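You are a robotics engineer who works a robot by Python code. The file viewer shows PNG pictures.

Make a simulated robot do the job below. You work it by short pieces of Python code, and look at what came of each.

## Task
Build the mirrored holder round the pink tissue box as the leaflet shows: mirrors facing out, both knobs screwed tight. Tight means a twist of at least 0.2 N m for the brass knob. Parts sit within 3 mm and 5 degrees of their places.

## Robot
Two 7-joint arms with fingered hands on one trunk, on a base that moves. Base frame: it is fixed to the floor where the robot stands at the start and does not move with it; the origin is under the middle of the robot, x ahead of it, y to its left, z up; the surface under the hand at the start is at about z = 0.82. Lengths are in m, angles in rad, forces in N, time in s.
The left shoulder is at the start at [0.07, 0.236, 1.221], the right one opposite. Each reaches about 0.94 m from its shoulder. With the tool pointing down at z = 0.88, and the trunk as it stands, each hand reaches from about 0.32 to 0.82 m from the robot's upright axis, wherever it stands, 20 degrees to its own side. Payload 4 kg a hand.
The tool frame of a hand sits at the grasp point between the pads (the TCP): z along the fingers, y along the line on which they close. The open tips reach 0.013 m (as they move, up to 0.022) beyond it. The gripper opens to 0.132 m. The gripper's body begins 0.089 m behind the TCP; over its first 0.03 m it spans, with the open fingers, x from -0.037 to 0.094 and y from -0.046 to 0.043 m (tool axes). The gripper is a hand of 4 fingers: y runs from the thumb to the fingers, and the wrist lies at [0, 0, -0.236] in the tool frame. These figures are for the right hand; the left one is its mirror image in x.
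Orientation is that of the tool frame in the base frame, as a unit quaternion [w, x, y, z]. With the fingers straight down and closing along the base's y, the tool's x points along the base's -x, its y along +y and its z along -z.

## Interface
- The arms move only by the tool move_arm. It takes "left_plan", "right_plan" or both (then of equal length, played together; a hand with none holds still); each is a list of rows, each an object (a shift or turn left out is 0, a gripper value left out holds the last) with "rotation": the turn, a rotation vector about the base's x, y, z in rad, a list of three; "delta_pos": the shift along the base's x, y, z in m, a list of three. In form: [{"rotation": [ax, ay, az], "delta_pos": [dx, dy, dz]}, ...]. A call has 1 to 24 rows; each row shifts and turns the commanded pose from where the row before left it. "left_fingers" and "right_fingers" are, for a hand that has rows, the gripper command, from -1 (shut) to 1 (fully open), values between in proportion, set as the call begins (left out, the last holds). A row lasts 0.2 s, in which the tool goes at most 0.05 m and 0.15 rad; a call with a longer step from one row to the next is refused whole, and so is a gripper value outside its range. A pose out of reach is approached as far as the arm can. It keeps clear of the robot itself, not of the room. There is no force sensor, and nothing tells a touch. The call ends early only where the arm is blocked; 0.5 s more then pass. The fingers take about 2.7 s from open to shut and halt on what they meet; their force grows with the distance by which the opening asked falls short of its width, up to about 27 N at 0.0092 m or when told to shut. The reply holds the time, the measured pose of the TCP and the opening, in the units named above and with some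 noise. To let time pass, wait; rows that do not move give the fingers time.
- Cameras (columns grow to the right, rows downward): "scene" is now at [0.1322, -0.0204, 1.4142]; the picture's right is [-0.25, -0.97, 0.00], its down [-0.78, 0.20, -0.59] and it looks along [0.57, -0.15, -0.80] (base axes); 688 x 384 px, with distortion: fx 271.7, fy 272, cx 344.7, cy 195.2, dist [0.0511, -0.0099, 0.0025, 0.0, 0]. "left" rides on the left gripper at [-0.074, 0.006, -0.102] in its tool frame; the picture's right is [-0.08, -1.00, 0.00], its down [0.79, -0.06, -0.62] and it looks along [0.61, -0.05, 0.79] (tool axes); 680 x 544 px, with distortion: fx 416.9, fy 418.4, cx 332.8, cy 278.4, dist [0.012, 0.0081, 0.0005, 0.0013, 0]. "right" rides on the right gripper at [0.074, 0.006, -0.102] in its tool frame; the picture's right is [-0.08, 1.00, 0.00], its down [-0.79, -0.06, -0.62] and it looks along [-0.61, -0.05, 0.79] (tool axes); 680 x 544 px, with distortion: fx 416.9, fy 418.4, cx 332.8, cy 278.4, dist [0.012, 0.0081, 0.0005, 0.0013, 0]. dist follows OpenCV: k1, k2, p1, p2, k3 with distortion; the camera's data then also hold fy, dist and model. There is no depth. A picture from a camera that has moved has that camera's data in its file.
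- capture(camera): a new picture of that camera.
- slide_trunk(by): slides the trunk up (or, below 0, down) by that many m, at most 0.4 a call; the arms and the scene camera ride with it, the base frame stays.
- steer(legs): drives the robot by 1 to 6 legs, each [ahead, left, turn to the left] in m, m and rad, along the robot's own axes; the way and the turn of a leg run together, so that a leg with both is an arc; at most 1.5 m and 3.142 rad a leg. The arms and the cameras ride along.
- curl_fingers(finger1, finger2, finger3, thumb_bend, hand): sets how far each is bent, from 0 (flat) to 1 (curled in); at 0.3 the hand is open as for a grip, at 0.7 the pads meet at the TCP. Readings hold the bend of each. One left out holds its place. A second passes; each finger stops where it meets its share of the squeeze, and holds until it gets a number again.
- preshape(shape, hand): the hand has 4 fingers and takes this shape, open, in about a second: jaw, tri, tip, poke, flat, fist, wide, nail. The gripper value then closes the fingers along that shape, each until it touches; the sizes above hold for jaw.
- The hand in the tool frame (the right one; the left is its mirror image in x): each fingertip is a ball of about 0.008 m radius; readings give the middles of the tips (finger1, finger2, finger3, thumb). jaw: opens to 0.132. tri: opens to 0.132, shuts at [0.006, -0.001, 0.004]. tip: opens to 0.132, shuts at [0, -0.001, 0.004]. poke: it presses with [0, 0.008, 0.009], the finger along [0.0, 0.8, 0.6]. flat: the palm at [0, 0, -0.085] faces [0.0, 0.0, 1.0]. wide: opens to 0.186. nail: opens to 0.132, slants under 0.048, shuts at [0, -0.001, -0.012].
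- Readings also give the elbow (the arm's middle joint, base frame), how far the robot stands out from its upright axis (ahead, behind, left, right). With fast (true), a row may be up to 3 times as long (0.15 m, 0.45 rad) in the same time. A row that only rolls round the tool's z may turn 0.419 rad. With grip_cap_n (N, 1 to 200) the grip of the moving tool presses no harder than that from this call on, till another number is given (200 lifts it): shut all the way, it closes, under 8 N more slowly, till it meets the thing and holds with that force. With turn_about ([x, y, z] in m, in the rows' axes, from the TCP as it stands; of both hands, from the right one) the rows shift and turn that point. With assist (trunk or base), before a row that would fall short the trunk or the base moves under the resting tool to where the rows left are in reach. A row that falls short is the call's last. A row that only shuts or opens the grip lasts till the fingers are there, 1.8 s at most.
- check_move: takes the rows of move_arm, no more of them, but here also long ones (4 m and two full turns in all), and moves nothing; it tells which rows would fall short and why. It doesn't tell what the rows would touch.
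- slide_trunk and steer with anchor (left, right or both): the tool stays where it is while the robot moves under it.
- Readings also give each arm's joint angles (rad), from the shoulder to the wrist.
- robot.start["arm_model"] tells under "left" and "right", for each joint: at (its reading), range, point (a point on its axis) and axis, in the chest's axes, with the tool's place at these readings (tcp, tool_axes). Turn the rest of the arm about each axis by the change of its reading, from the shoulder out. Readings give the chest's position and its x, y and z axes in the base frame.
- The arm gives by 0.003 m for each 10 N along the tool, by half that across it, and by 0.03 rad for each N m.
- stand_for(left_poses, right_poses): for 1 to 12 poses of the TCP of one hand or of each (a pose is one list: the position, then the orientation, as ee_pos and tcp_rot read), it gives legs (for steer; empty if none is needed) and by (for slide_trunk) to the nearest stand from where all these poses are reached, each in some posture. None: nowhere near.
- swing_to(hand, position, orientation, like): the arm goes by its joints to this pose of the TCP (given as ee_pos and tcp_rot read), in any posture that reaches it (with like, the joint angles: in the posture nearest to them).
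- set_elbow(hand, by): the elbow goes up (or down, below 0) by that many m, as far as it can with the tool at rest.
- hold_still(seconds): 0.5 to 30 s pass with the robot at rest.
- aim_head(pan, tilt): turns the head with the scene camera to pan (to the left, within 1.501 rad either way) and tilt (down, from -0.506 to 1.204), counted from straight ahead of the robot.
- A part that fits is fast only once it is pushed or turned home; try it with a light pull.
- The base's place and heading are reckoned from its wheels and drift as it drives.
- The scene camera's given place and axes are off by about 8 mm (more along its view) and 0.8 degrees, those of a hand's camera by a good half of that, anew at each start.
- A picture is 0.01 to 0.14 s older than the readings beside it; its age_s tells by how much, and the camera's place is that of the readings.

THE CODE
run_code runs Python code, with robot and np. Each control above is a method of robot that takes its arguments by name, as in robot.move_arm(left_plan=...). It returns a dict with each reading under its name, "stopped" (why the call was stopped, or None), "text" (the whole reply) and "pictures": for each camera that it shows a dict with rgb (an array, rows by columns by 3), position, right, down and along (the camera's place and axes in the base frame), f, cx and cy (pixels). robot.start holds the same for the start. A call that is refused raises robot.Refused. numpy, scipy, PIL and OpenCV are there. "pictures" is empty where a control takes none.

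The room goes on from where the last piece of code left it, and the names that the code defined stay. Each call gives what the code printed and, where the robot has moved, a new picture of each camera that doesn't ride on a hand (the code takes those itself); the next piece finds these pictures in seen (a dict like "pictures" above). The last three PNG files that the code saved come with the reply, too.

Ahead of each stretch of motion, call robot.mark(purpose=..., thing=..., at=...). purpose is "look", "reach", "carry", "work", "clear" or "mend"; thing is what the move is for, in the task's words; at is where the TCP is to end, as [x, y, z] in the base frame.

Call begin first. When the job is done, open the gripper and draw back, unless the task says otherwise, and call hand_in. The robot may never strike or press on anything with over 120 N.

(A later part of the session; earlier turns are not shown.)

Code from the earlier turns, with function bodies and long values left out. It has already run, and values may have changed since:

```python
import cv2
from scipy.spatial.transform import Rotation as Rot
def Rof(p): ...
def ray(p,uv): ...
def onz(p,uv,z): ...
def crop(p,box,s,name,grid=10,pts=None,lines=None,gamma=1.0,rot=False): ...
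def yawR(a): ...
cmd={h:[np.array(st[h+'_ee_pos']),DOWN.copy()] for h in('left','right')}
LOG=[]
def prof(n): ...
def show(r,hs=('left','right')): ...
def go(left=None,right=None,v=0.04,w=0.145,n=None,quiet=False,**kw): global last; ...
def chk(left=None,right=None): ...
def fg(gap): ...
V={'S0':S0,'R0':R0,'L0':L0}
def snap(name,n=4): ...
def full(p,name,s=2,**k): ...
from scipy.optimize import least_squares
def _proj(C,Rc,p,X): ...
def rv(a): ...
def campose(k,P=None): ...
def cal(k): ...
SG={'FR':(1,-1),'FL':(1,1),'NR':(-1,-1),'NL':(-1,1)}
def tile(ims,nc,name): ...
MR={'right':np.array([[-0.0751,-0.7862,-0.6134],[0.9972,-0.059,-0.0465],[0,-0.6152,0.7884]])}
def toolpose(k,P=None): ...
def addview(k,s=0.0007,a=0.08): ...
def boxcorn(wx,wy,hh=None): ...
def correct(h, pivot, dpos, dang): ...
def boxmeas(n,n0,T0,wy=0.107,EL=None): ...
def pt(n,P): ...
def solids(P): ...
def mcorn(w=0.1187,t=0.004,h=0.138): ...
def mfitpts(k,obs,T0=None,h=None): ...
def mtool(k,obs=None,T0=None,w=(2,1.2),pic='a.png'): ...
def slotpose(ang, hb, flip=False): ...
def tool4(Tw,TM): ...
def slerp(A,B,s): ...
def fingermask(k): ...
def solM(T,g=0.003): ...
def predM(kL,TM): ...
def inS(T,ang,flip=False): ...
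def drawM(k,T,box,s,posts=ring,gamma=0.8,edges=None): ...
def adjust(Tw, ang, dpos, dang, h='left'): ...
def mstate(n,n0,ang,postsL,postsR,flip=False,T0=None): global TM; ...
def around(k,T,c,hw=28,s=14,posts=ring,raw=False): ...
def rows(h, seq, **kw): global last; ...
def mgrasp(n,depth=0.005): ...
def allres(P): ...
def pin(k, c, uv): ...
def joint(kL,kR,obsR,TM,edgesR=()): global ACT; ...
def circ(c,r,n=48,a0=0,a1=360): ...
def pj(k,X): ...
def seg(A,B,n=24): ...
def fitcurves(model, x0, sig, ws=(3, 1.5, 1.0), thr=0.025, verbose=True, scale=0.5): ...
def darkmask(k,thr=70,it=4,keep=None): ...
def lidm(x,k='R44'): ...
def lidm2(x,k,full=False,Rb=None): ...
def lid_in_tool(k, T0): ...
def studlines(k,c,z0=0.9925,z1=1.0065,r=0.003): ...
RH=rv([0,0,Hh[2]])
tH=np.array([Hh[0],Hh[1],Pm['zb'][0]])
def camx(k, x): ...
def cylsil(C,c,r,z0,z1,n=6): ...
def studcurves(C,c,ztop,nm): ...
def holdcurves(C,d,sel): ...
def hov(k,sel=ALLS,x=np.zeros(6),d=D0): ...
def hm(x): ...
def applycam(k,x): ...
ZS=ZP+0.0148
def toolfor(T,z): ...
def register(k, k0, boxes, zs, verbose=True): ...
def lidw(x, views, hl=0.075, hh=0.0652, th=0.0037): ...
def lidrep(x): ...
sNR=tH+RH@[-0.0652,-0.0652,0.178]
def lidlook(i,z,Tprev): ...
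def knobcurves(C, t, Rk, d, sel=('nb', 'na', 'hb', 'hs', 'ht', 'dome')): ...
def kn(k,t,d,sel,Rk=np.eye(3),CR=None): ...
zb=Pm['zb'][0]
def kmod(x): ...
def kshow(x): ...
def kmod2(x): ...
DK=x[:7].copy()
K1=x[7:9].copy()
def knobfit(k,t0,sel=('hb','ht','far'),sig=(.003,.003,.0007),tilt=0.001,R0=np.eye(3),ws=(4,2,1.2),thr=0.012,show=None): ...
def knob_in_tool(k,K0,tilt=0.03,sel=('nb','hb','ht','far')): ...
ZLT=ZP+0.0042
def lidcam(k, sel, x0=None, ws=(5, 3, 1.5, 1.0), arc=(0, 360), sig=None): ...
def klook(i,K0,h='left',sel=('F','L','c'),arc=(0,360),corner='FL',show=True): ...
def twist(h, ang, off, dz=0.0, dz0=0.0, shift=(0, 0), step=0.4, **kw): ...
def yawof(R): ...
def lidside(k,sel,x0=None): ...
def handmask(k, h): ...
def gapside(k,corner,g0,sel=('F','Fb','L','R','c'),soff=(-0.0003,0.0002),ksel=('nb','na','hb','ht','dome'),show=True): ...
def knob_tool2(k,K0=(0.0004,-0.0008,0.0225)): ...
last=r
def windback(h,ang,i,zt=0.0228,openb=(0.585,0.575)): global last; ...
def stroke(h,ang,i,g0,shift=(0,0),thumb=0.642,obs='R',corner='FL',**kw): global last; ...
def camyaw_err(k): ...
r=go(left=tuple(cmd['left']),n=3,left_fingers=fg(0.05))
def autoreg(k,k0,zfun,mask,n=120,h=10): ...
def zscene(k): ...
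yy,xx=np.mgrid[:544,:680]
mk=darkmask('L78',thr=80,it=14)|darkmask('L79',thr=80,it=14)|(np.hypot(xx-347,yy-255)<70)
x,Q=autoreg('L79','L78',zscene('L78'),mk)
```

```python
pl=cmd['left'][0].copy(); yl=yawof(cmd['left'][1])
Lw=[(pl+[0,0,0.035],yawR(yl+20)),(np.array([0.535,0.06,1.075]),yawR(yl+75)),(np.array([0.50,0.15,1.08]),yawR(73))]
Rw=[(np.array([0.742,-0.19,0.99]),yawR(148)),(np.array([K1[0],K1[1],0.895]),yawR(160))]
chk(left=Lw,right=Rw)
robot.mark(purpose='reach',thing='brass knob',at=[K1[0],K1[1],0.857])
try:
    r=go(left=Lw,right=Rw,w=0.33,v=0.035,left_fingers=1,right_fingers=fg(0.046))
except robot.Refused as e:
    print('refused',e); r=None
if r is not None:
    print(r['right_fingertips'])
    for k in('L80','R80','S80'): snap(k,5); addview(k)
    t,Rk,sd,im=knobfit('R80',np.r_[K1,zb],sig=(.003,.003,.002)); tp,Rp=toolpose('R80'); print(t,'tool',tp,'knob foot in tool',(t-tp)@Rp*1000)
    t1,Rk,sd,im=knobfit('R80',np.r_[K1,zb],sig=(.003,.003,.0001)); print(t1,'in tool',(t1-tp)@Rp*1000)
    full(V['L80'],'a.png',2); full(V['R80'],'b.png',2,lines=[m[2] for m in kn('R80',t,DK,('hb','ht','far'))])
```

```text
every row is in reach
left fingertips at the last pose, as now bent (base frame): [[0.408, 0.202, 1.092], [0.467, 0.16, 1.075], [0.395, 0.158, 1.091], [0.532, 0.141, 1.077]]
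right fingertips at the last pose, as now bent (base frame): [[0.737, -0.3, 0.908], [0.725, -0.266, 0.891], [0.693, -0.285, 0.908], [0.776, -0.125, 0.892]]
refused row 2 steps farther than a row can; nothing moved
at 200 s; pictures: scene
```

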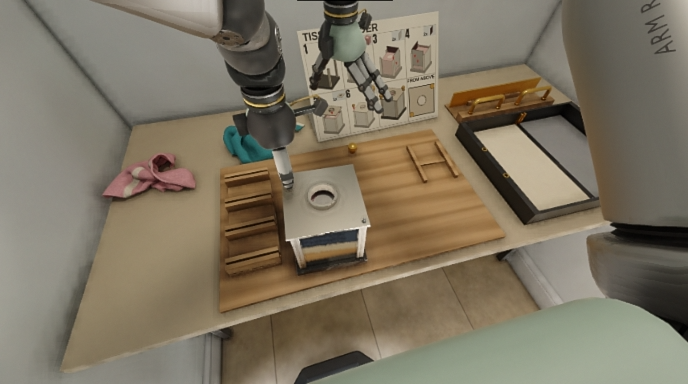

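```python
from scipy.interpolate import PchipInterpolator as PC
def flatprof(n):
    w=np.ones(n); w[0]=w[-1]=0.5; return np.cumsum(w)/w.sum()
def seqrows(h,seq):
    out=[]; p0,R0_=cmd[h]
    for p,R in seq:
        out.append({'delta_pos':(np.array(p)-p0).tolist(),'rotation':Rot.from_matrix(R@R0_.T).as_rotvec().tolist()}); p0,R0_=np.array(p,float),R
    return out
def both(sl,sr,**kw):
    global last
    r=robot.move_arm(left_plan=seqrows('left',sl),right_plan=seqrows('right',sr),**kw); cmd['left']=[np.array(sl[-1][0]),sl[-1][1]]; cmd['right']=[np.array(sr[-1][0]),sr[-1][1]]
    last=r; LOG.append({k:x for k,x in r.items() if k!='pictures'}); show(r,['left','right']); return r
n=20; s=flatprof(n)
fl=PC([0,0.2,0.55,1],np.array([pl,pl+[0,0,0.038],[0.535,0.06,1.076],[0.50,0.15,1.08]]))
sl=[(fl(u),yawR(yl+(73-yl)*u)) for u in s]
pr=cmd['right'][0]; fr=PC([0,0.45,0.85,1],np.array([pr,[0.742,-0.19,0.99],[K1[0],K1[1],0.915],[K1[0],K1[1],0.895]]))
sr=[(fr(u),yawR(134+26*u)) for u in s]
print(max(np.linalg.norm(q['rotation']) for q in seqrows('left',sl)))
r=both(sl,sr,left_fingers=1,right_fingers=fg(0.046))
print(r['right_fingertips'])
for k in('L80','R80','S80'): snap(k,5); addview(k)
t,Rk,sd,im=knobfit('R80',np.r_[K1,zb],sig=(.003,.003,.002)); tp,Rp=toolpose('R80'); print(t,'tool',tp,'knob foot in tool',(t-tp)@Rp*1000)
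t1,Rk,sd,im=knobfit('R80',np.r_[K1,zb],sig=(.003,.003,.0001)); print(t1,'in tool',(t1-tp)@Rp*1000)
full(V['L80'],'a.png',2); full(V['R80'],'b.png',2,lines=[m[2] for m in kn('R80',t,DK,('hb','ht','far'))])
```

```text
0.14605650056163103
t 204.8 stopped None
  left [0.499, 0.1505, 1.0813] err mm [-1.   0.5  1.3] deg [-0.16  0.02  0.49] gap 0.1318 q [2.461, 0.543, -2.121, 2.08, -1.169, 0.625, -0.405]
  right [0.7516, -0.1967, 0.8957] err mm [ 1.8 -0.5  0.7] deg [-0.07  0.25  0.08] gap 0.0462 q [1.782, 0.15, -2.318, 0.822, -1.154, 0.628, -2.065]
[[0.023, 0.1033, -0.0134], [-0.0001, 0.0316, 0.0046], [-0.0228, 0.1026, -0.012], [0.0, -0.0331, 0.0041]]
R80/hb:13(-0.07,0.03) R80/ht:13(0.05,0.03) R80/far:17(-0.01,0.07)
[ 0.7496 -0.1967  0.8338] tool [ 0.752  -0.197   0.8953] knob foot in tool [-2.0868  0.3809 61.5424]
R80/hb:13(-0.11,0.04) R80/ht:13(0.03,0.04) R80/far:17(-0.09,0.06)
[ 0.7495 -0.1966  0.8335] in tool [-2.1958  0.3751 61.7952]
at 205 s; pictures: scene, t.png, a.png, b.png
```

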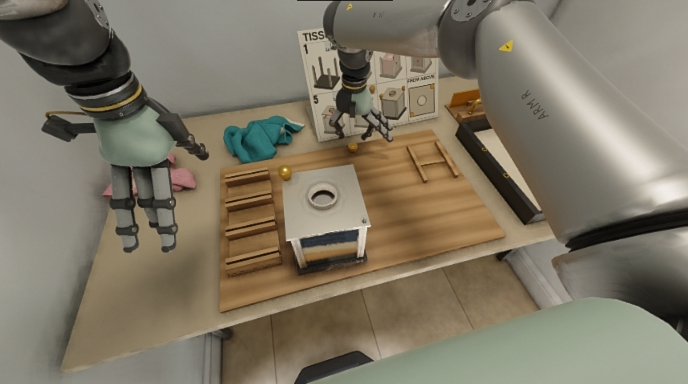

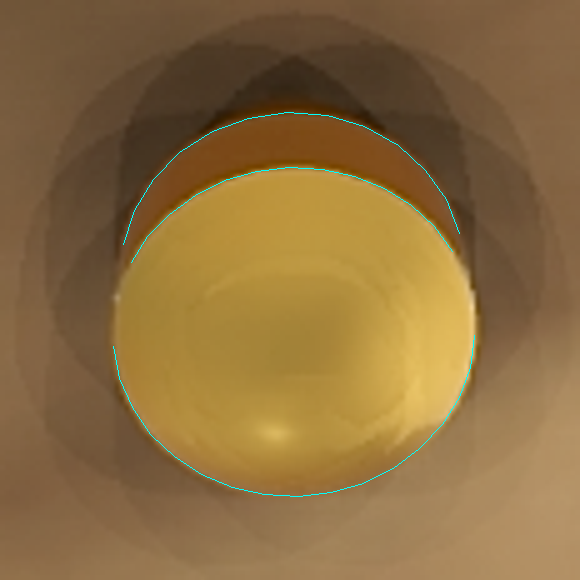

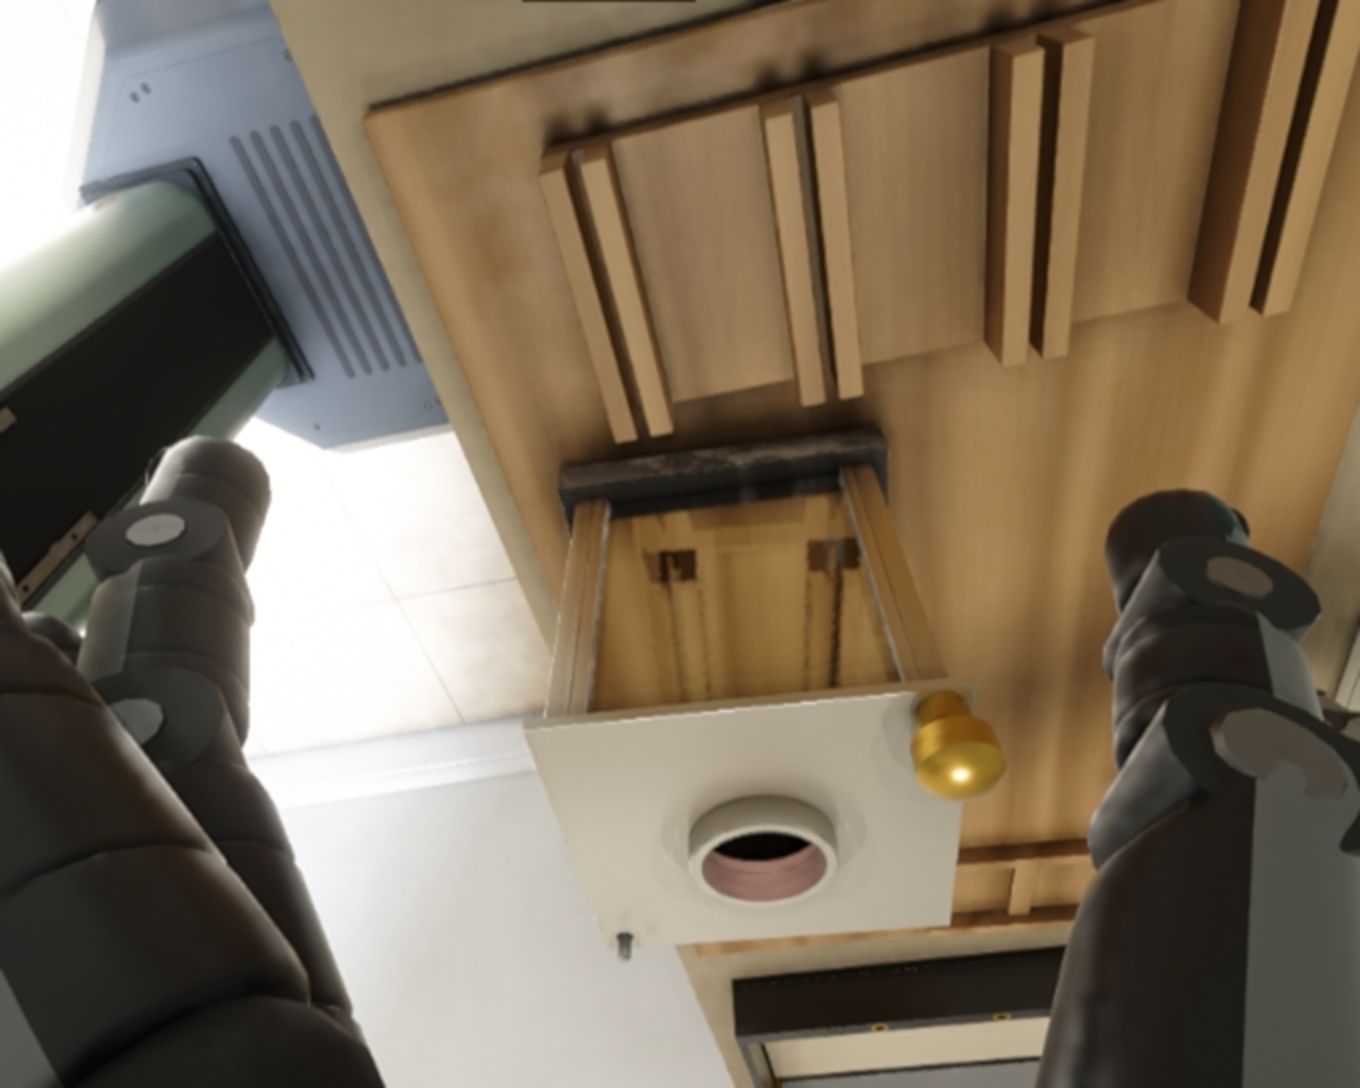

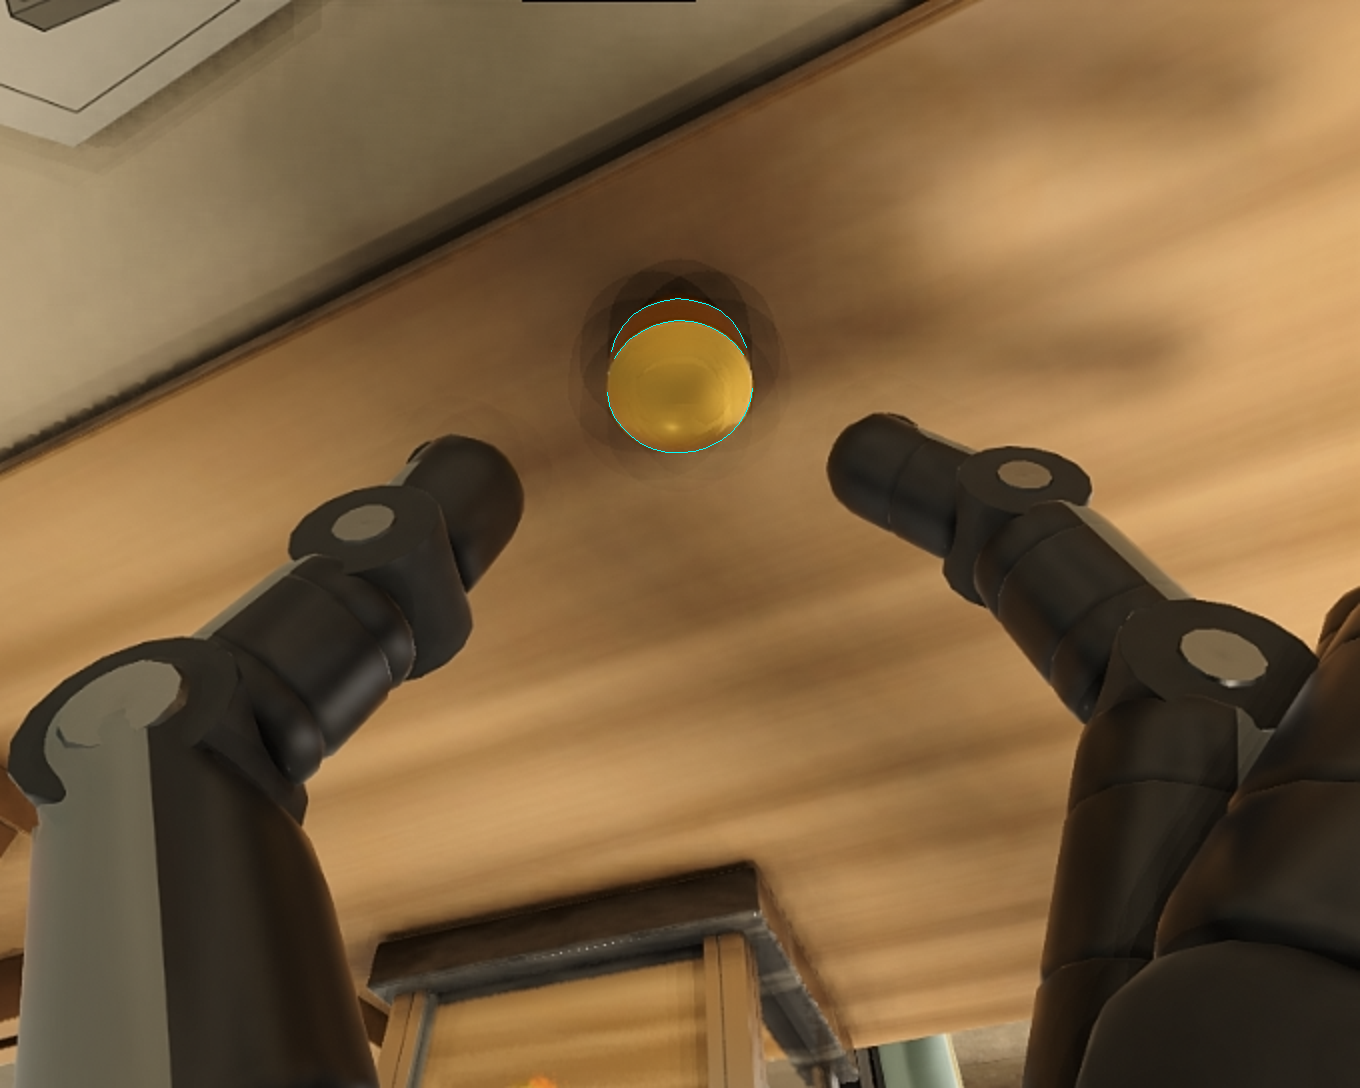

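```python
def tipcircles(k,tips,rr=0.0083):
    tp,Rp=toolpose(k); C,R=campose(k); Ls=[]
    for q in tips:
        X=tp+Rp@q; d=(X-C)/np.linalg.norm(X-C); a=np.cross(d,[0,0,1]); a/=np.linalg.norm(a); b=np.cross(d,a); th=np.linspace(0,6.29,40)
        Ls.append(pj(k,X+rr*(np.cos(th)[:,None]*a+np.sin(th)[:,None]*b)))
    return Ls
crop(V['R80'],(190,140,490,310),4,'b.png',grid=0,gamma=0.6,lines=tipcircles('R80',np.array([[0,0.0316,0.0046],[0,-0.0331,0.0041]])))
p=cmd['right'][0]+Rp@np.array([-0.0021,0.0010,0.0378])
r=go(right=(p,cmd['right'][1]),v=0.02,right_fingers=fg(0.036))
print(r['right_fingertips'])
snap('R81',4); addview('R81'); K81,im=knob_tool2('R81',(0,-0.0005,0.024))
tips=np.array(r['right_fingertips'])[[1,3]]*[0,1,1]
crop(V['R81'],(220,160,460,320),5,'a.png',grid=0,gamma=0.7,lines=tipcircles('R81',tips))
```

```text
t 205.7 stopped None
  right [0.7485, -0.1968, 0.8588] err mm [ 1.2 -0.3  1.6] deg [-0.05  0.36  0.08] gap 0.0356 q [1.717, 0.154, -2.288, 0.803, -1.136, 0.576, -2.07]
[[0.0232, 0.1008, -0.0111], [0.0004, 0.0246, 0.0048], [-0.0226, 0.1019, -0.0118], [-0.0001, -0.0263, 0.0028]]
R81 score 44 foot in tool [-0.01 -1.44 23.63]
at 206 s; pictures: scene, b.png, t.png, a.png
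```

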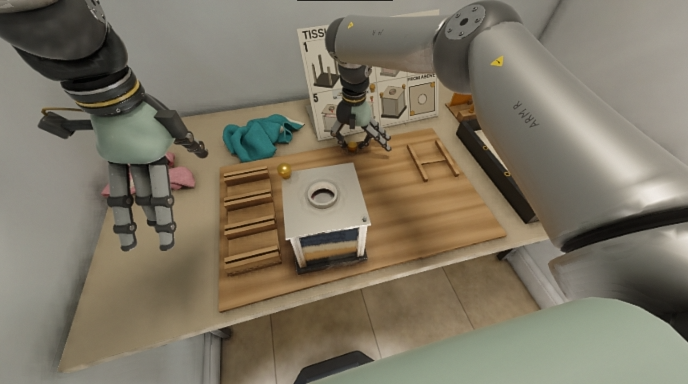

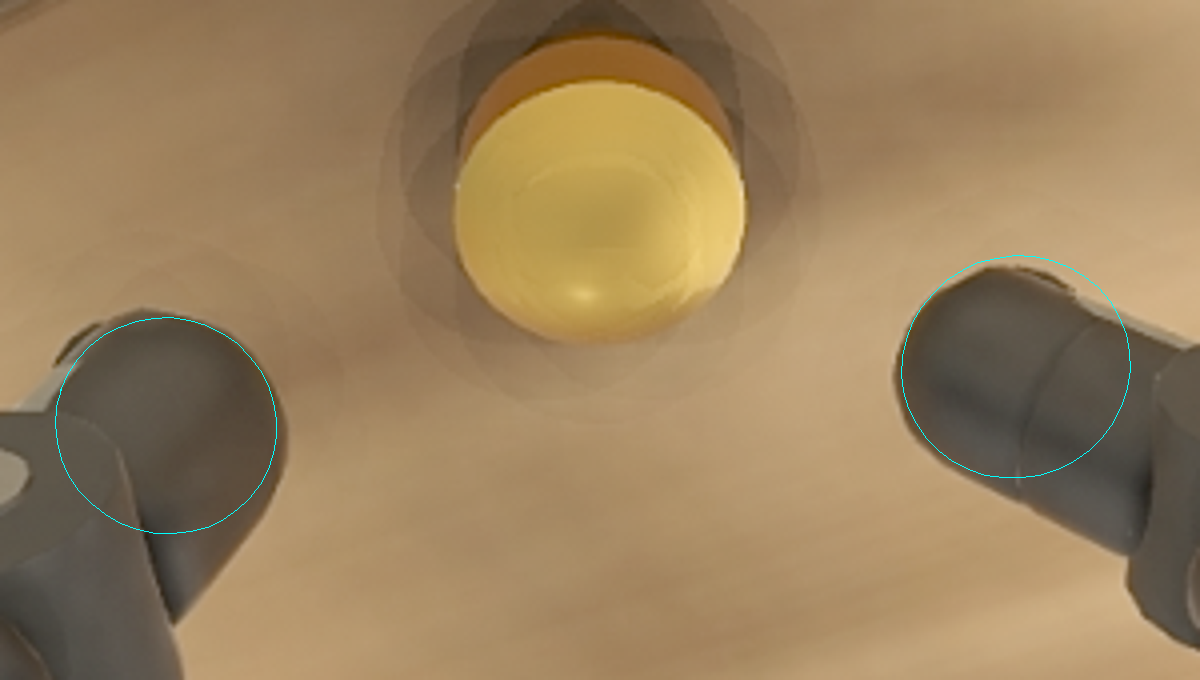

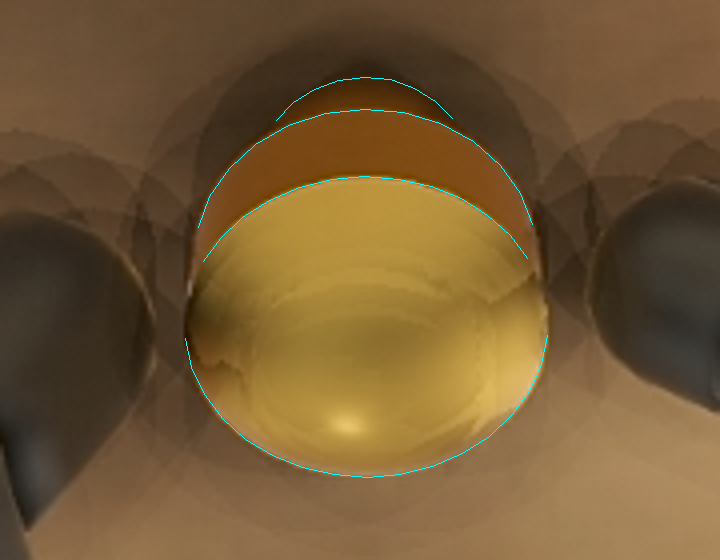

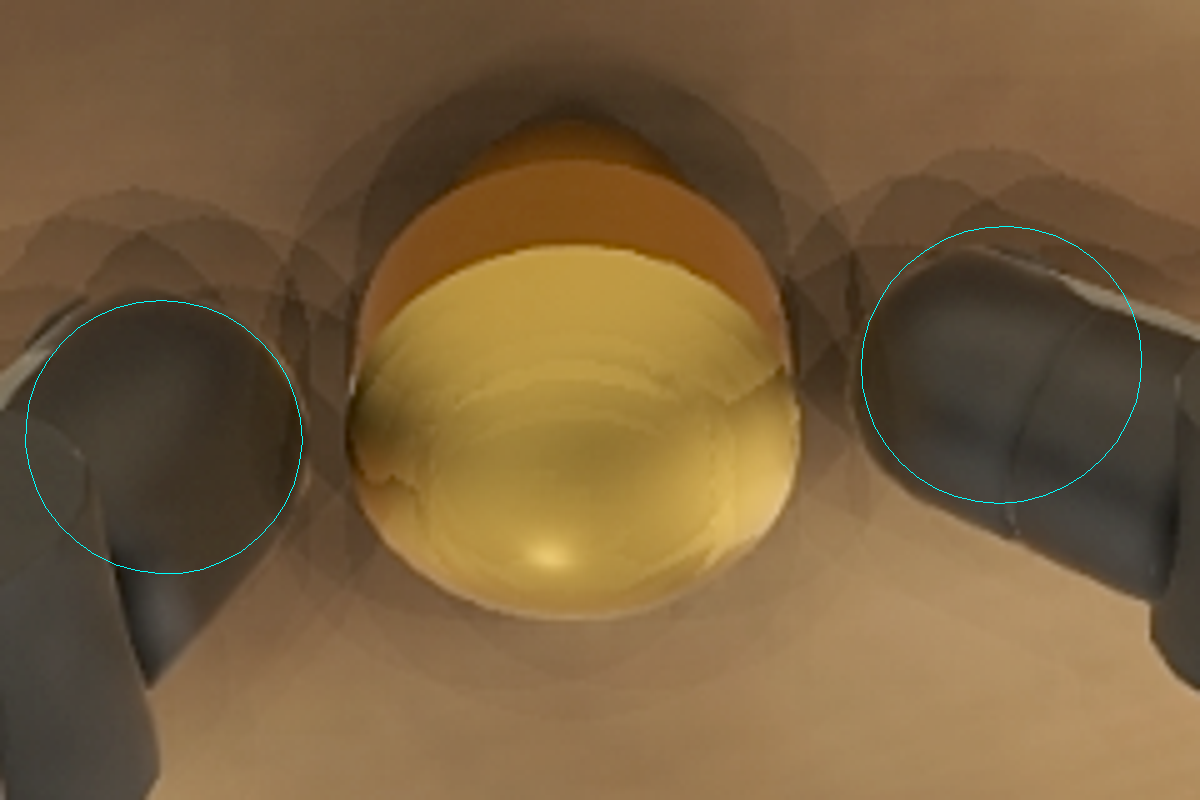

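```python
r=go(right=(cmd['right'][0]+Rp@np.array([0,-0.0003,0.0007]),cmd['right'][1]),n=7,right_fingers=-1,grip_cap_n=15)
print(r['right_fingertips'],r['right_bend'])
snap('R82',3); addview('R82'); K82,Rk,im=knob_in_tool('R82',np.array([0,-0.001,0.023])); ims=[im]
if 0.02<r['right_finger_gap']<0.027 and abs(K82[0])<0.0015:
    robot.mark(purpose='carry',thing='brass knob',at=[sNR[0],sNR[1],1.026])
    r=go(right=(cmd['right'][0]+[0,0,0.02],yawR(162)),v=0.012)
    snap('R83',3); addview('R83'); K83,Rk,im=knob_in_tool('R83',K82); ims.append(im)
tile(ims,2,'a.png')
xl80,sd,ls=lidside('L80',('L','Lb','F','N','R','c')); print(np.round(xl80,4),np.round(sd*1000,2))
hc=xl80[:3]+rv(xl80[3:])@RH@[-0.0652,-0.0652,0]; print('NR hole',hc)
crop(V['L80'],(292,450,332,495),16,'c.png',grid=0,lines=ls+[pj('L80',circ(hc,0.0037,24))]+[pj('L80',X) for n,X in studcurves(campose('L80')[0],hc,hc[2]+0.0103,'s')])
```

```text
t 208.0 stopped None
  right [0.7486, -0.1974, 0.8575] err mm [ 1.2 -1.2  1. ] deg [-0.05  0.36  0.08] gap 0.0254 q [1.71, 0.157, -2.271, 0.798, -1.15, 0.56, -2.082]
[[0.023, 0.0895, -0.0008], [-0.0002, 0.0177, 0.0041], [-0.0231, 0.079, 0.004], [0.0002, -0.0218, 0.0028]] [0.14, 0.65, 0.25, 0.62]
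R82/nb:3(0.16,0.08) R82/hb:12(-0.05,0.12) R82/ht:13(0.00,0.18) R82/far:13(-0.03,0.09)
R82 foot in tool [ 0.21 -1.29 22.74] head mid [ 0.15 -1.66  3.45] axis in tool deg [-0.2 -1.1] sd [0.15 0.16 0.24 6.32 4.01] world [ 0.7499 -0.1957  0.8342]
t 208.8 stopped None
  right [0.7474, -0.1972, 0.8786] err mm [-0.  -1.   2.1] deg [-0.36 -0.06 -0.06] gap 0.0254 q [1.749, 0.171, -2.255, 0.831, -1.176, 0.555, -2.114]
R83/nb:8(0.06,0.18) R83/hb:13(-0.03,0.07) R83/ht:12(0.04,0.07) R83/far:13(0.00,0.07)
R83 foot in tool [ 0.14 -1.76 22.84] head mid [ 0.12 -1.73  3.54] axis in tool deg [-0.1  0.1] sd [0.14 0.11 0.22 5.02 3.71] world [ 0.7494 -0.1952  0.8552]
L80/L:47(0.07,0.13) L80/Lb:47(-0.01,0.08) L80/F:34(0.01,0.08) L80/N:33(0.02,0.12) L80/R:46(-0.26,0.07) L80/c:40(0.22,0.37)
[ 0.4862 -0.0593  0.9976 -0.0024 -0.001  -0.0008] [0.1  0.32 0.22 1.27 1.53 1.79]
NR hole [ 0.4168 -0.1199  0.9977]
at 209 s; pictures: scene, t.png, a.png, c.png
```

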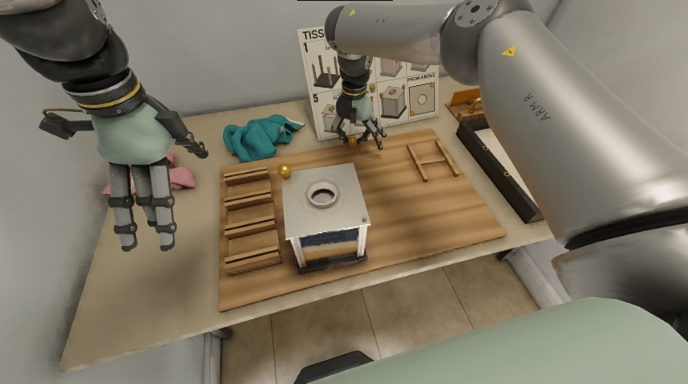

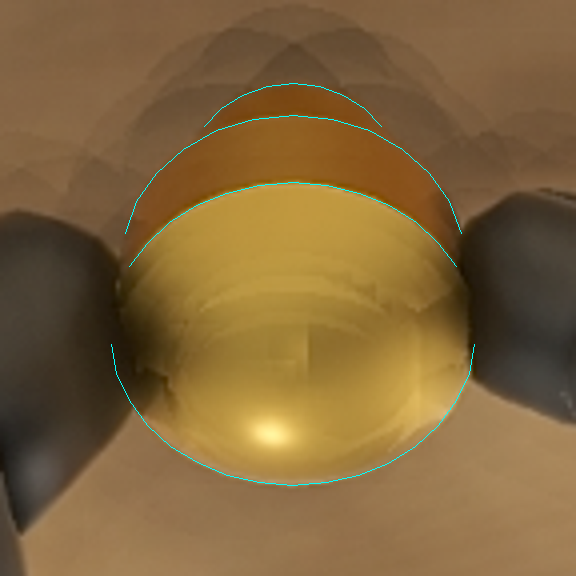

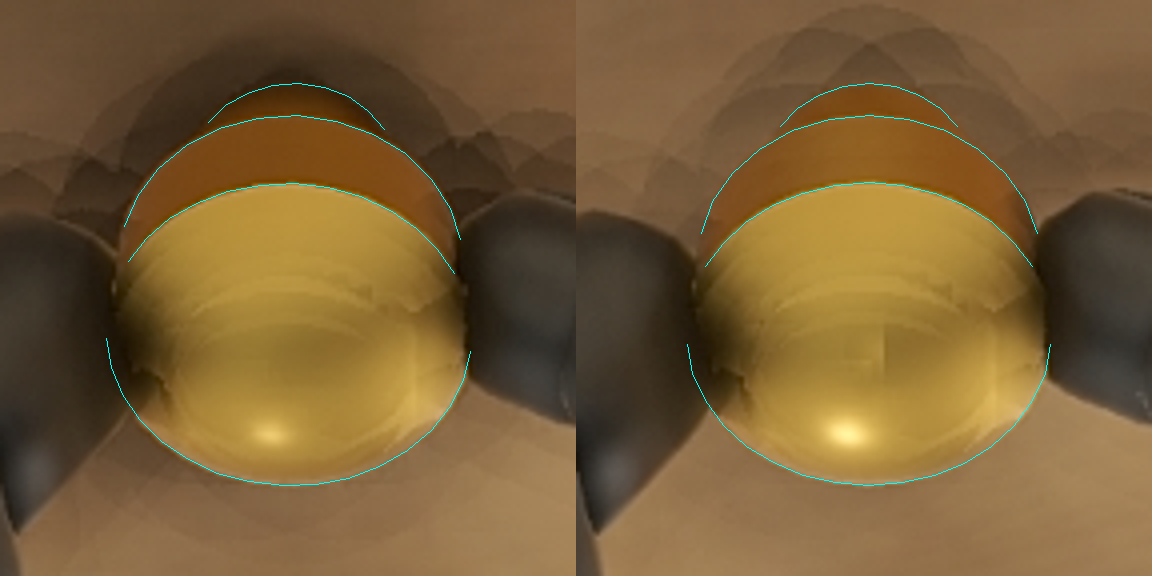

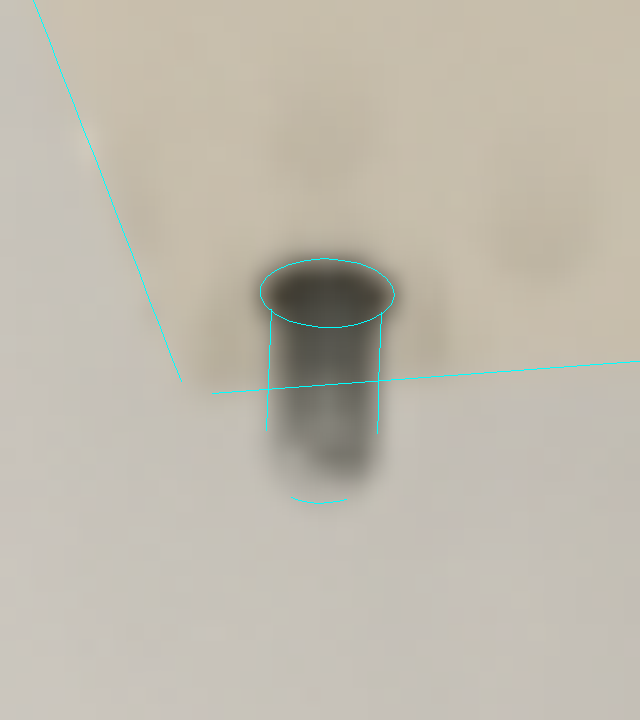

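```python
RK=yawR(255); KR=K83+[0,0,0.0006]
pk=np.array([0.4165,-0.1196,ZS+0.006])-RK@KR-[0,0,0.001]
p0=cmd['right'][0]
n=16; s=prof(n)[1:]
fr=PC([0,0.3,0.6,0.85,1],np.array([p0,[0.69,-0.215,0.99],[0.55,-0.19,1.065],[0.432,-0.128,1.06],pk]))
for n in range(14,25):
    s=prof(n)[1:]; sr=[(fr(u),yawR(162+93*min(1,u/0.97))) for u in s]; q=seqrows('right',sr)
    if max(np.linalg.norm(a['rotation']) for a in q)<0.147 and max(np.linalg.norm(a['delta_pos']) for a in q)<0.042: break
print(n,pk,[round(np.linalg.norm(a['delta_pos'])*1000) for a in q])
print(robot.check_move(right_plan=q)['text'])
print(robot.check_move(right_plan=q+[{'rotation':[0,0,-1.45],'delta_pos':[0,0,-0.004]}]*4)['text'])
```

```text
20 [ 0.4182 -0.1202  1.0358] [10, 13, 17, 20, 22, 24, 25, 31, 38, 41, 38, 35, 41, 38, 27, 12, 9, 8, 6, 5]
every row is in reach
right fingertips at the last pose, as now bent (base frame): [[0.51, -0.121, 1.037], [0.435, -0.125, 1.032], [0.488, -0.163, 1.032], [0.397, -0.115, 1.033]]
right hand would fall short: row 24 (row 24: joint 5, 7 at its end (1 is at the shoulder); short by 0.0 m and 0.087 rad; the last pose is in reach with the trunk moved by -0.1 m; with assist the robot looks for a place from which the rows are in reach)
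right fingertips at the last pose, as now bent (base frame): [[0.5, -0.078, 1.021], [0.435, -0.117, 1.016], [0.5, -0.126, 1.016], [0.397, -0.125, 1.017]]
at 209 s; pictures: scene
```

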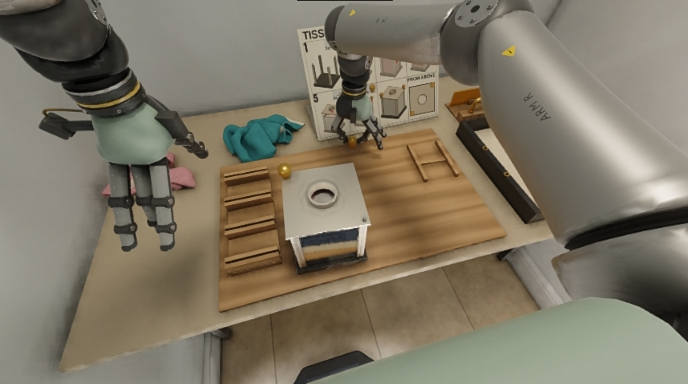

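```python
RK=yawR(270); pk=np.array([0.4165,-0.1196,ZS+0.006])-RK@KR-[0,0,0.001]
fr=PC([0,0.3,0.6,0.85,1],np.array([p0,[0.69,-0.215,0.99],[0.55,-0.19,1.065],[0.432,-0.128,1.06],pk]))
for n in range(14,25):
    s=prof(n)[1:]; sr=[(fr(u),yawR(162+108*u)) for u in s]; q=seqrows('right',sr)
    if max(np.linalg.norm(a['rotation']) for a in q)<0.147 and max(np.linalg.norm(a['delta_pos']) for a in q)<0.042: break
txt=robot.check_move(right_plan=q)['text']; print(n,txt)
if txt.startswith('every row'):
    r=rows('right',sr); print(r['right_fingertips'],{k:v for k,v in last.items() if 'allow' in k})
    for k in('L84','R84'): snap(k,6); addview(k)
    K84,Rk,im=knob_in_tool('R84',K83)
    full(V['R84'],'a.png',2); crop(V['L84'],(250,420,400,544),7,'b.png',grid=0)
```

```text
20 every row is in reach
right fingertips at the last pose, as now bent (base frame): [[0.508, -0.097, 1.037], [0.436, -0.12, 1.032], [0.497, -0.143, 1.032], [0.397, -0.12, 1.033]]
t 213.0 stopped None
  right [0.4185, -0.1206, 1.0376] err mm [ 0.2 -0.9  1.8] deg [-0.08  0.41 -0.16] gap 0.025 q [2.409, 0.546, -1.998, 2.353, -1.096, 0.529, -2.932]
[[0.023, 0.0895, -0.0008], [0.0004, 0.0179, 0.0035], [-0.0234, 0.0778, 0.0035], [-0.0003, -0.0209, 0.0024]] {"right joints allow a turn about the tool's z of": [5.934, 0.0]}
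R84/nb:8(0.04,0.24) R84/hb:12(-0.14,0.09) R84/ht:10(0.06,0.07) R84/far:13(-0.02,0.07)
R84 foot in tool [ 0.4  -1.59 22.62] head mid [ 0.38 -1.2   3.32] axis in tool deg [-0.1  1.2] sd [0.12 0.15 0.22 3.51 5.68] world [ 0.4168 -0.1199  1.0147]
at 213 s; pictures: scene, t.png, a.png, b.png
```

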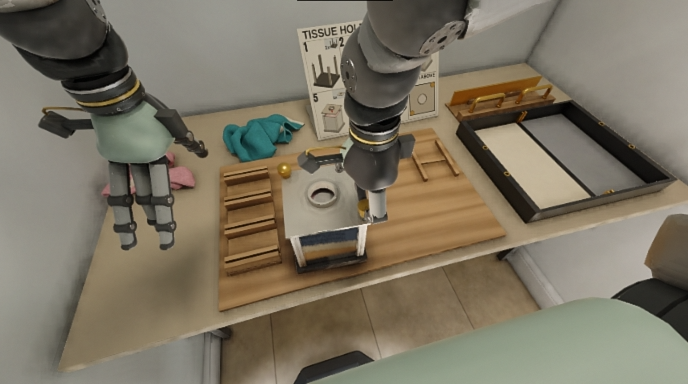

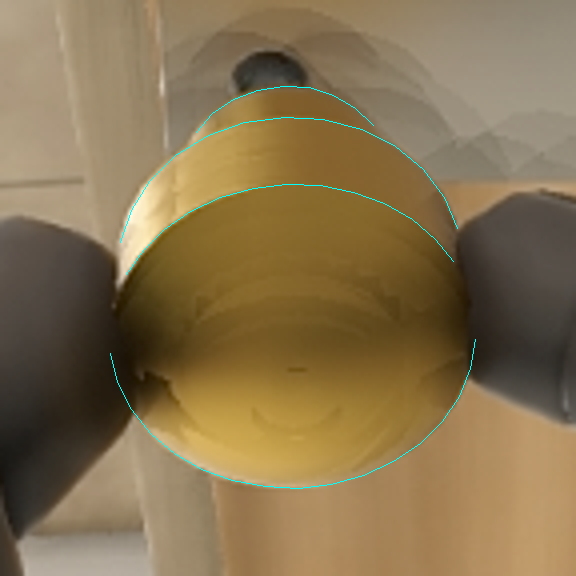

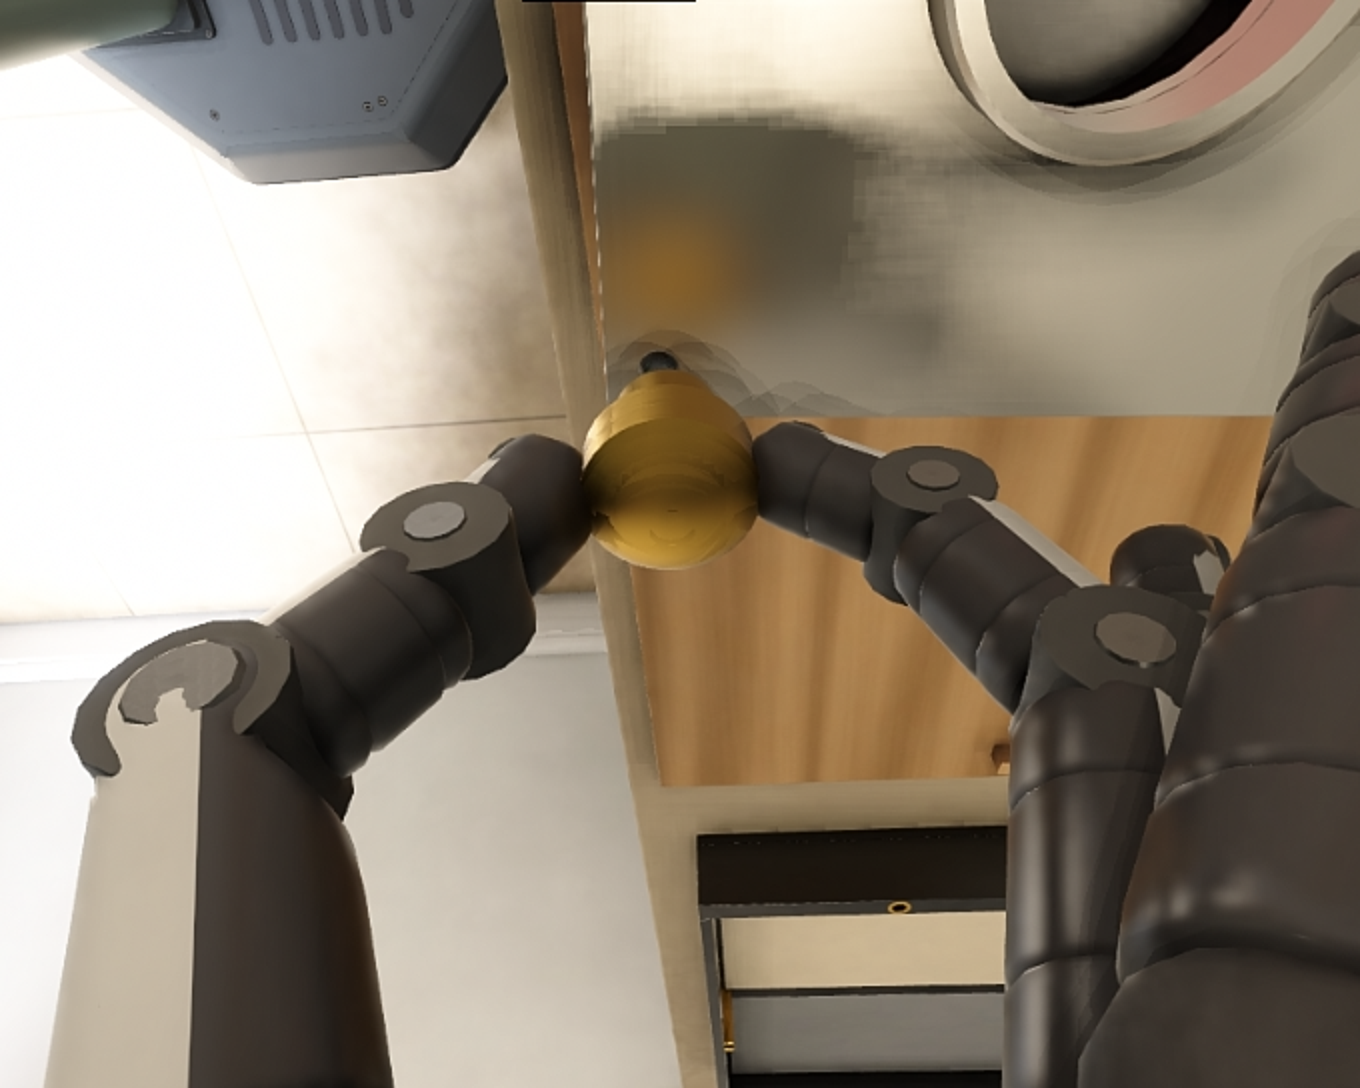

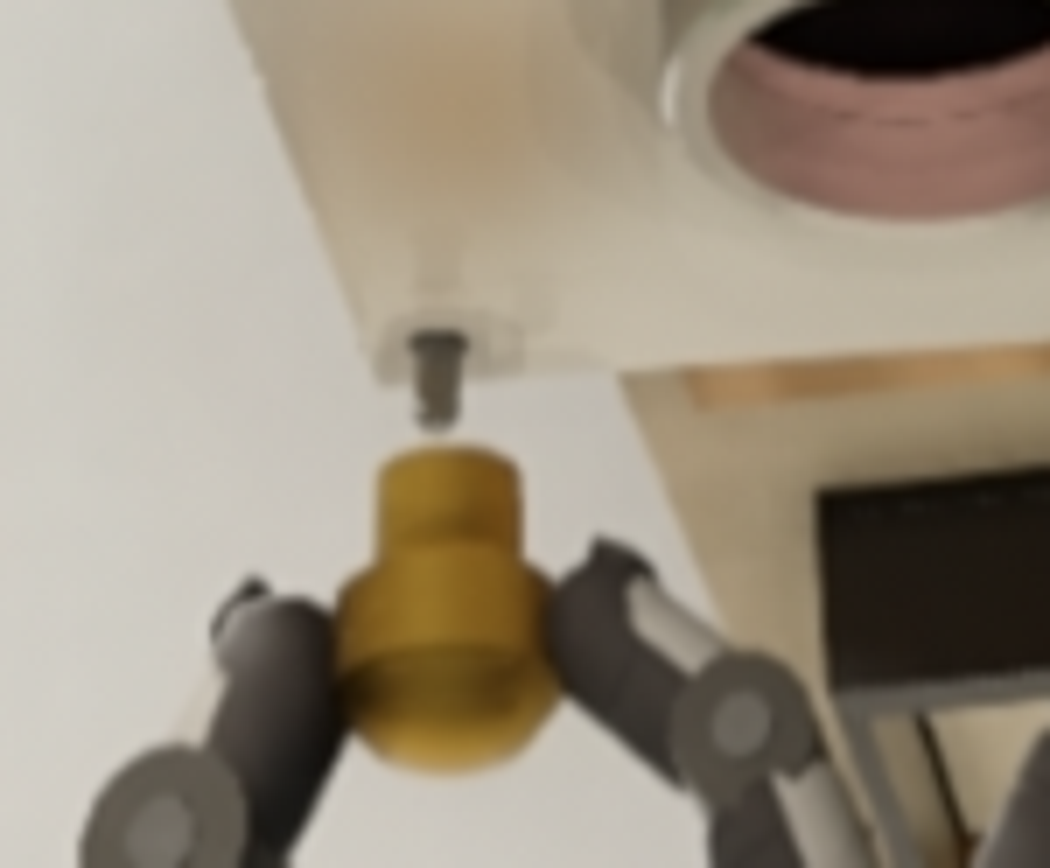

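```python
def jointknob(kR,kL,K0,selR=('N','R','c'),arc=(0,360),ksR=('nb','hb','ht','far'),ksL=('nb','na','hb','hs','ht','dome'),corner='NR'):
    tp,Rp=toolpose(kR); foot=tp+Rp@K0; u,v=pj(kR,foot+[0,0,0.017])[0]
    V[kR]['mask']=darkmask(kR,thr=95,it=4)|(np.hypot(xx-u,yy-v)<60); xr,sd,lsR=lidcam(kR,selR,arc=arc); del V[kR]['mask']
    u,v=pj(kL,foot+[0,0,0.015])[0]; V[kL]['mask']=handmask(kL,None)|(np.hypot(xx-u,yy-v)<24); xl,sd,lsL=lidside(kL,('L','Lb','F','N','R','c'),x0=xl80); del V[kL]['mask']
    g=np.array([*SG[corner],0])*0.0652; hR=xr[:3]+rv(xr[3:])@RH@g; hL=xl[:3]+rv(xl[3:])@RH@g
    f=lambda x:kn(kR,hR+x[:3],DK,ksR,rv(np.r_[x[3:5],0]))+kn(kL,hL+x[:3],DK,ksL,rv(np.r_[x[3:5],0]))
    x,sd=fitcurves(f,np.r_[foot-hR,0,0],[.002]*3+[.03]*2,ws=(2.5,1.5,1.0),thr=0.012)
    print('foot - hole mm',np.round(x[:3]*1000,2),'sd',np.round(sd[:3]*1000,2),'tilt deg',np.round(np.degrees(x[3:]),1),'| own camera only',np.round((foot-hR)*1000,2),'| foot in tool',np.round((hR+x[:3]-tp)@Rp*1000,2))
    M=f(x); ims=[]
    for k,h,ls,s,w in((kR,hR,lsR,4,75),(kL,hL,lsL,9,33)):
        u,v=pj(k,h+[0,0,0.02])[0]; ims.append(crop(V[k],(u-w,v-w,u+w,v+w),s,'t.png',grid=0,gamma=0.8,lines=[m[2] for m in M if m[1]==k]+ls+[pj(k,circ(h,0.0037,24))]))
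    tile(ims,2,'a.png'); return x,(hR+x[:3]-tp)@Rp
x84,KT=jointknob('R84','L84',K84)
```

```text
R84/N:22(0.00,0.17) R84/R:34(-0.13,0.16) R84/c:17(0.07,0.21)
L84/L:46(0.02,0.13) L84/Lb:46(-0.01,0.06) L84/F:38(-0.02,0.09) L84/N:50(0.05,0.07) L84/R:49(-0.14,0.08) L84/c:27(0.42,0.13)
R84/nb:8(-0.13,0.22) R84/hb:11(-0.20,0.15) R84/ht:9(0.01,0.11) R84/far:12(-0.48,0.12) L84/nb:9(0.28,0.04) L84/na:5(0.04,0.01) L84/na2:5(0.15,0.01) L84/hb:10(-0.11,0.32) L84/hs:4(0.14,0.10) L84/hs2:1(0.44,0.00) L84/ht:12(-0.12,0.17) L84/dome:9(0.20,0.07)
foot - hole mm [ 1.7  -0.73 16.58] sd [0.09 0.09 0.1 ] tilt deg [-0.2  1.4] | own camera only [ 1.59 -0.15 17.47] | foot in tool [-0.18 -1.47 23.51]
at 213 s; pictures: t.png, a.png
```

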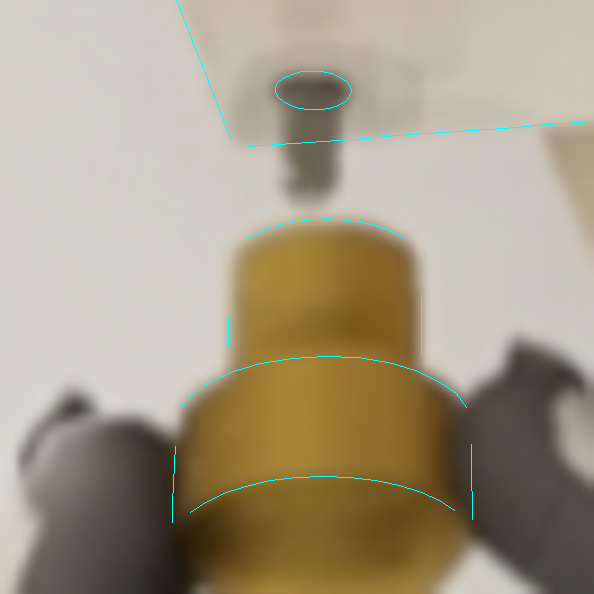

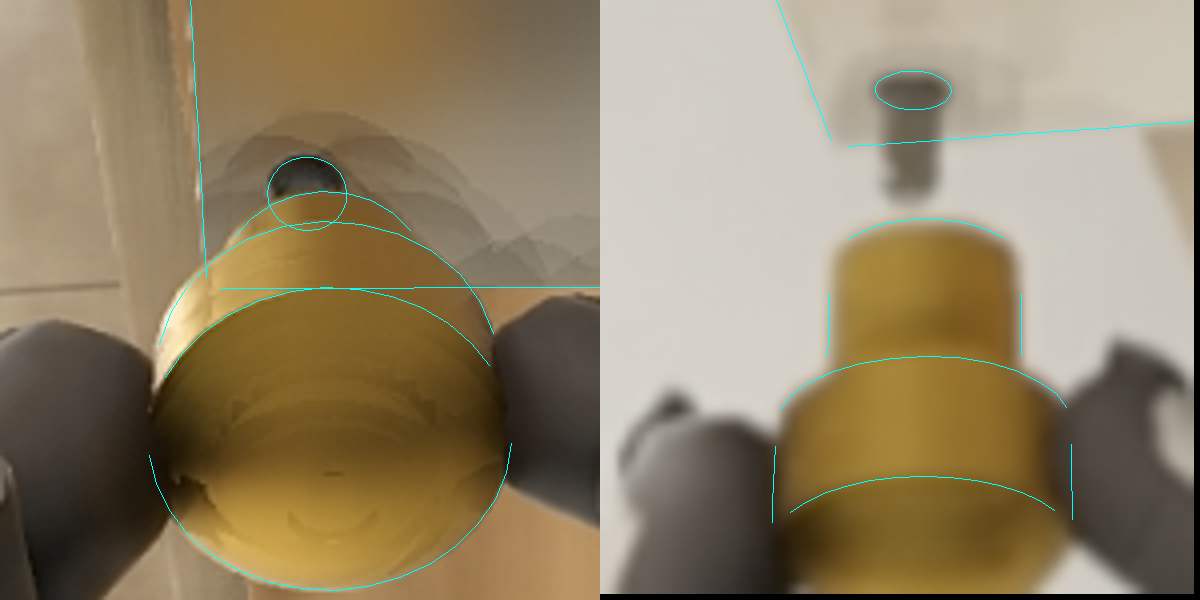

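```python
p0,R0_=cmd['right']; d=np.array([-0.0017,0.0009,0])
r=rows('right',[(p0+d*0.7-[0,0,0.0015],R0_),(p0+d-[0,0,0.0035],R0_),(p0+d-[0,0,0.005],R0_)])
for k in('L85','R85'): snap(k,6); addview(k)
x85,KT=jointknob('R85','L85',KT)
```

```text
t 214.5 stopped None
  right [0.4151, -0.1197, 1.0311] err mm [-1.5 -0.9  0.3] deg [-0.08  0.24  0.  ] gap 0.025 q [2.396, 0.545, -2.0, 2.361, -1.091, 0.511, -2.92]
R85/N:2(-0.54,0.53) R85/R:28(-0.18,0.13) R85/c:8(0.15,0.27)
L85/L:46(0.04,0.12) L85/Lb:47(0.01,0.06) L85/F:37(-0.03,0.07) L85/N:50(0.05,0.07) L85/R:49(-0.13,0.08) L85/c:27(0.46,0.11)
R85/nb:6(-0.02,0.20) R85/hb:9(-0.09,0.31) R85/ht:11(0.07,0.11) R85/far:13(0.25,0.33) L85/nb:9(0.38,0.16) L85/na:5(-0.00,0.06) L85/na2:5(0.26,0.06) L85/hb:11(-0.36,0.49) L85/hs:4(0.67,0.05) L85/hs2:1(0.83,0.00) L85/ht:10(-0.00,0.43) L85/dome:9(0.08,0.07)
foot - hole mm [-0.21 -0.08 10.98] sd [0.09 0.1  0.11] tilt deg [-0.4  0.2] | own camera only [-0.85 -0.04 10.81] | foot in tool [-0.22 -0.83 23.34]
at 215 s; pictures: scene, t.png, a.png
```

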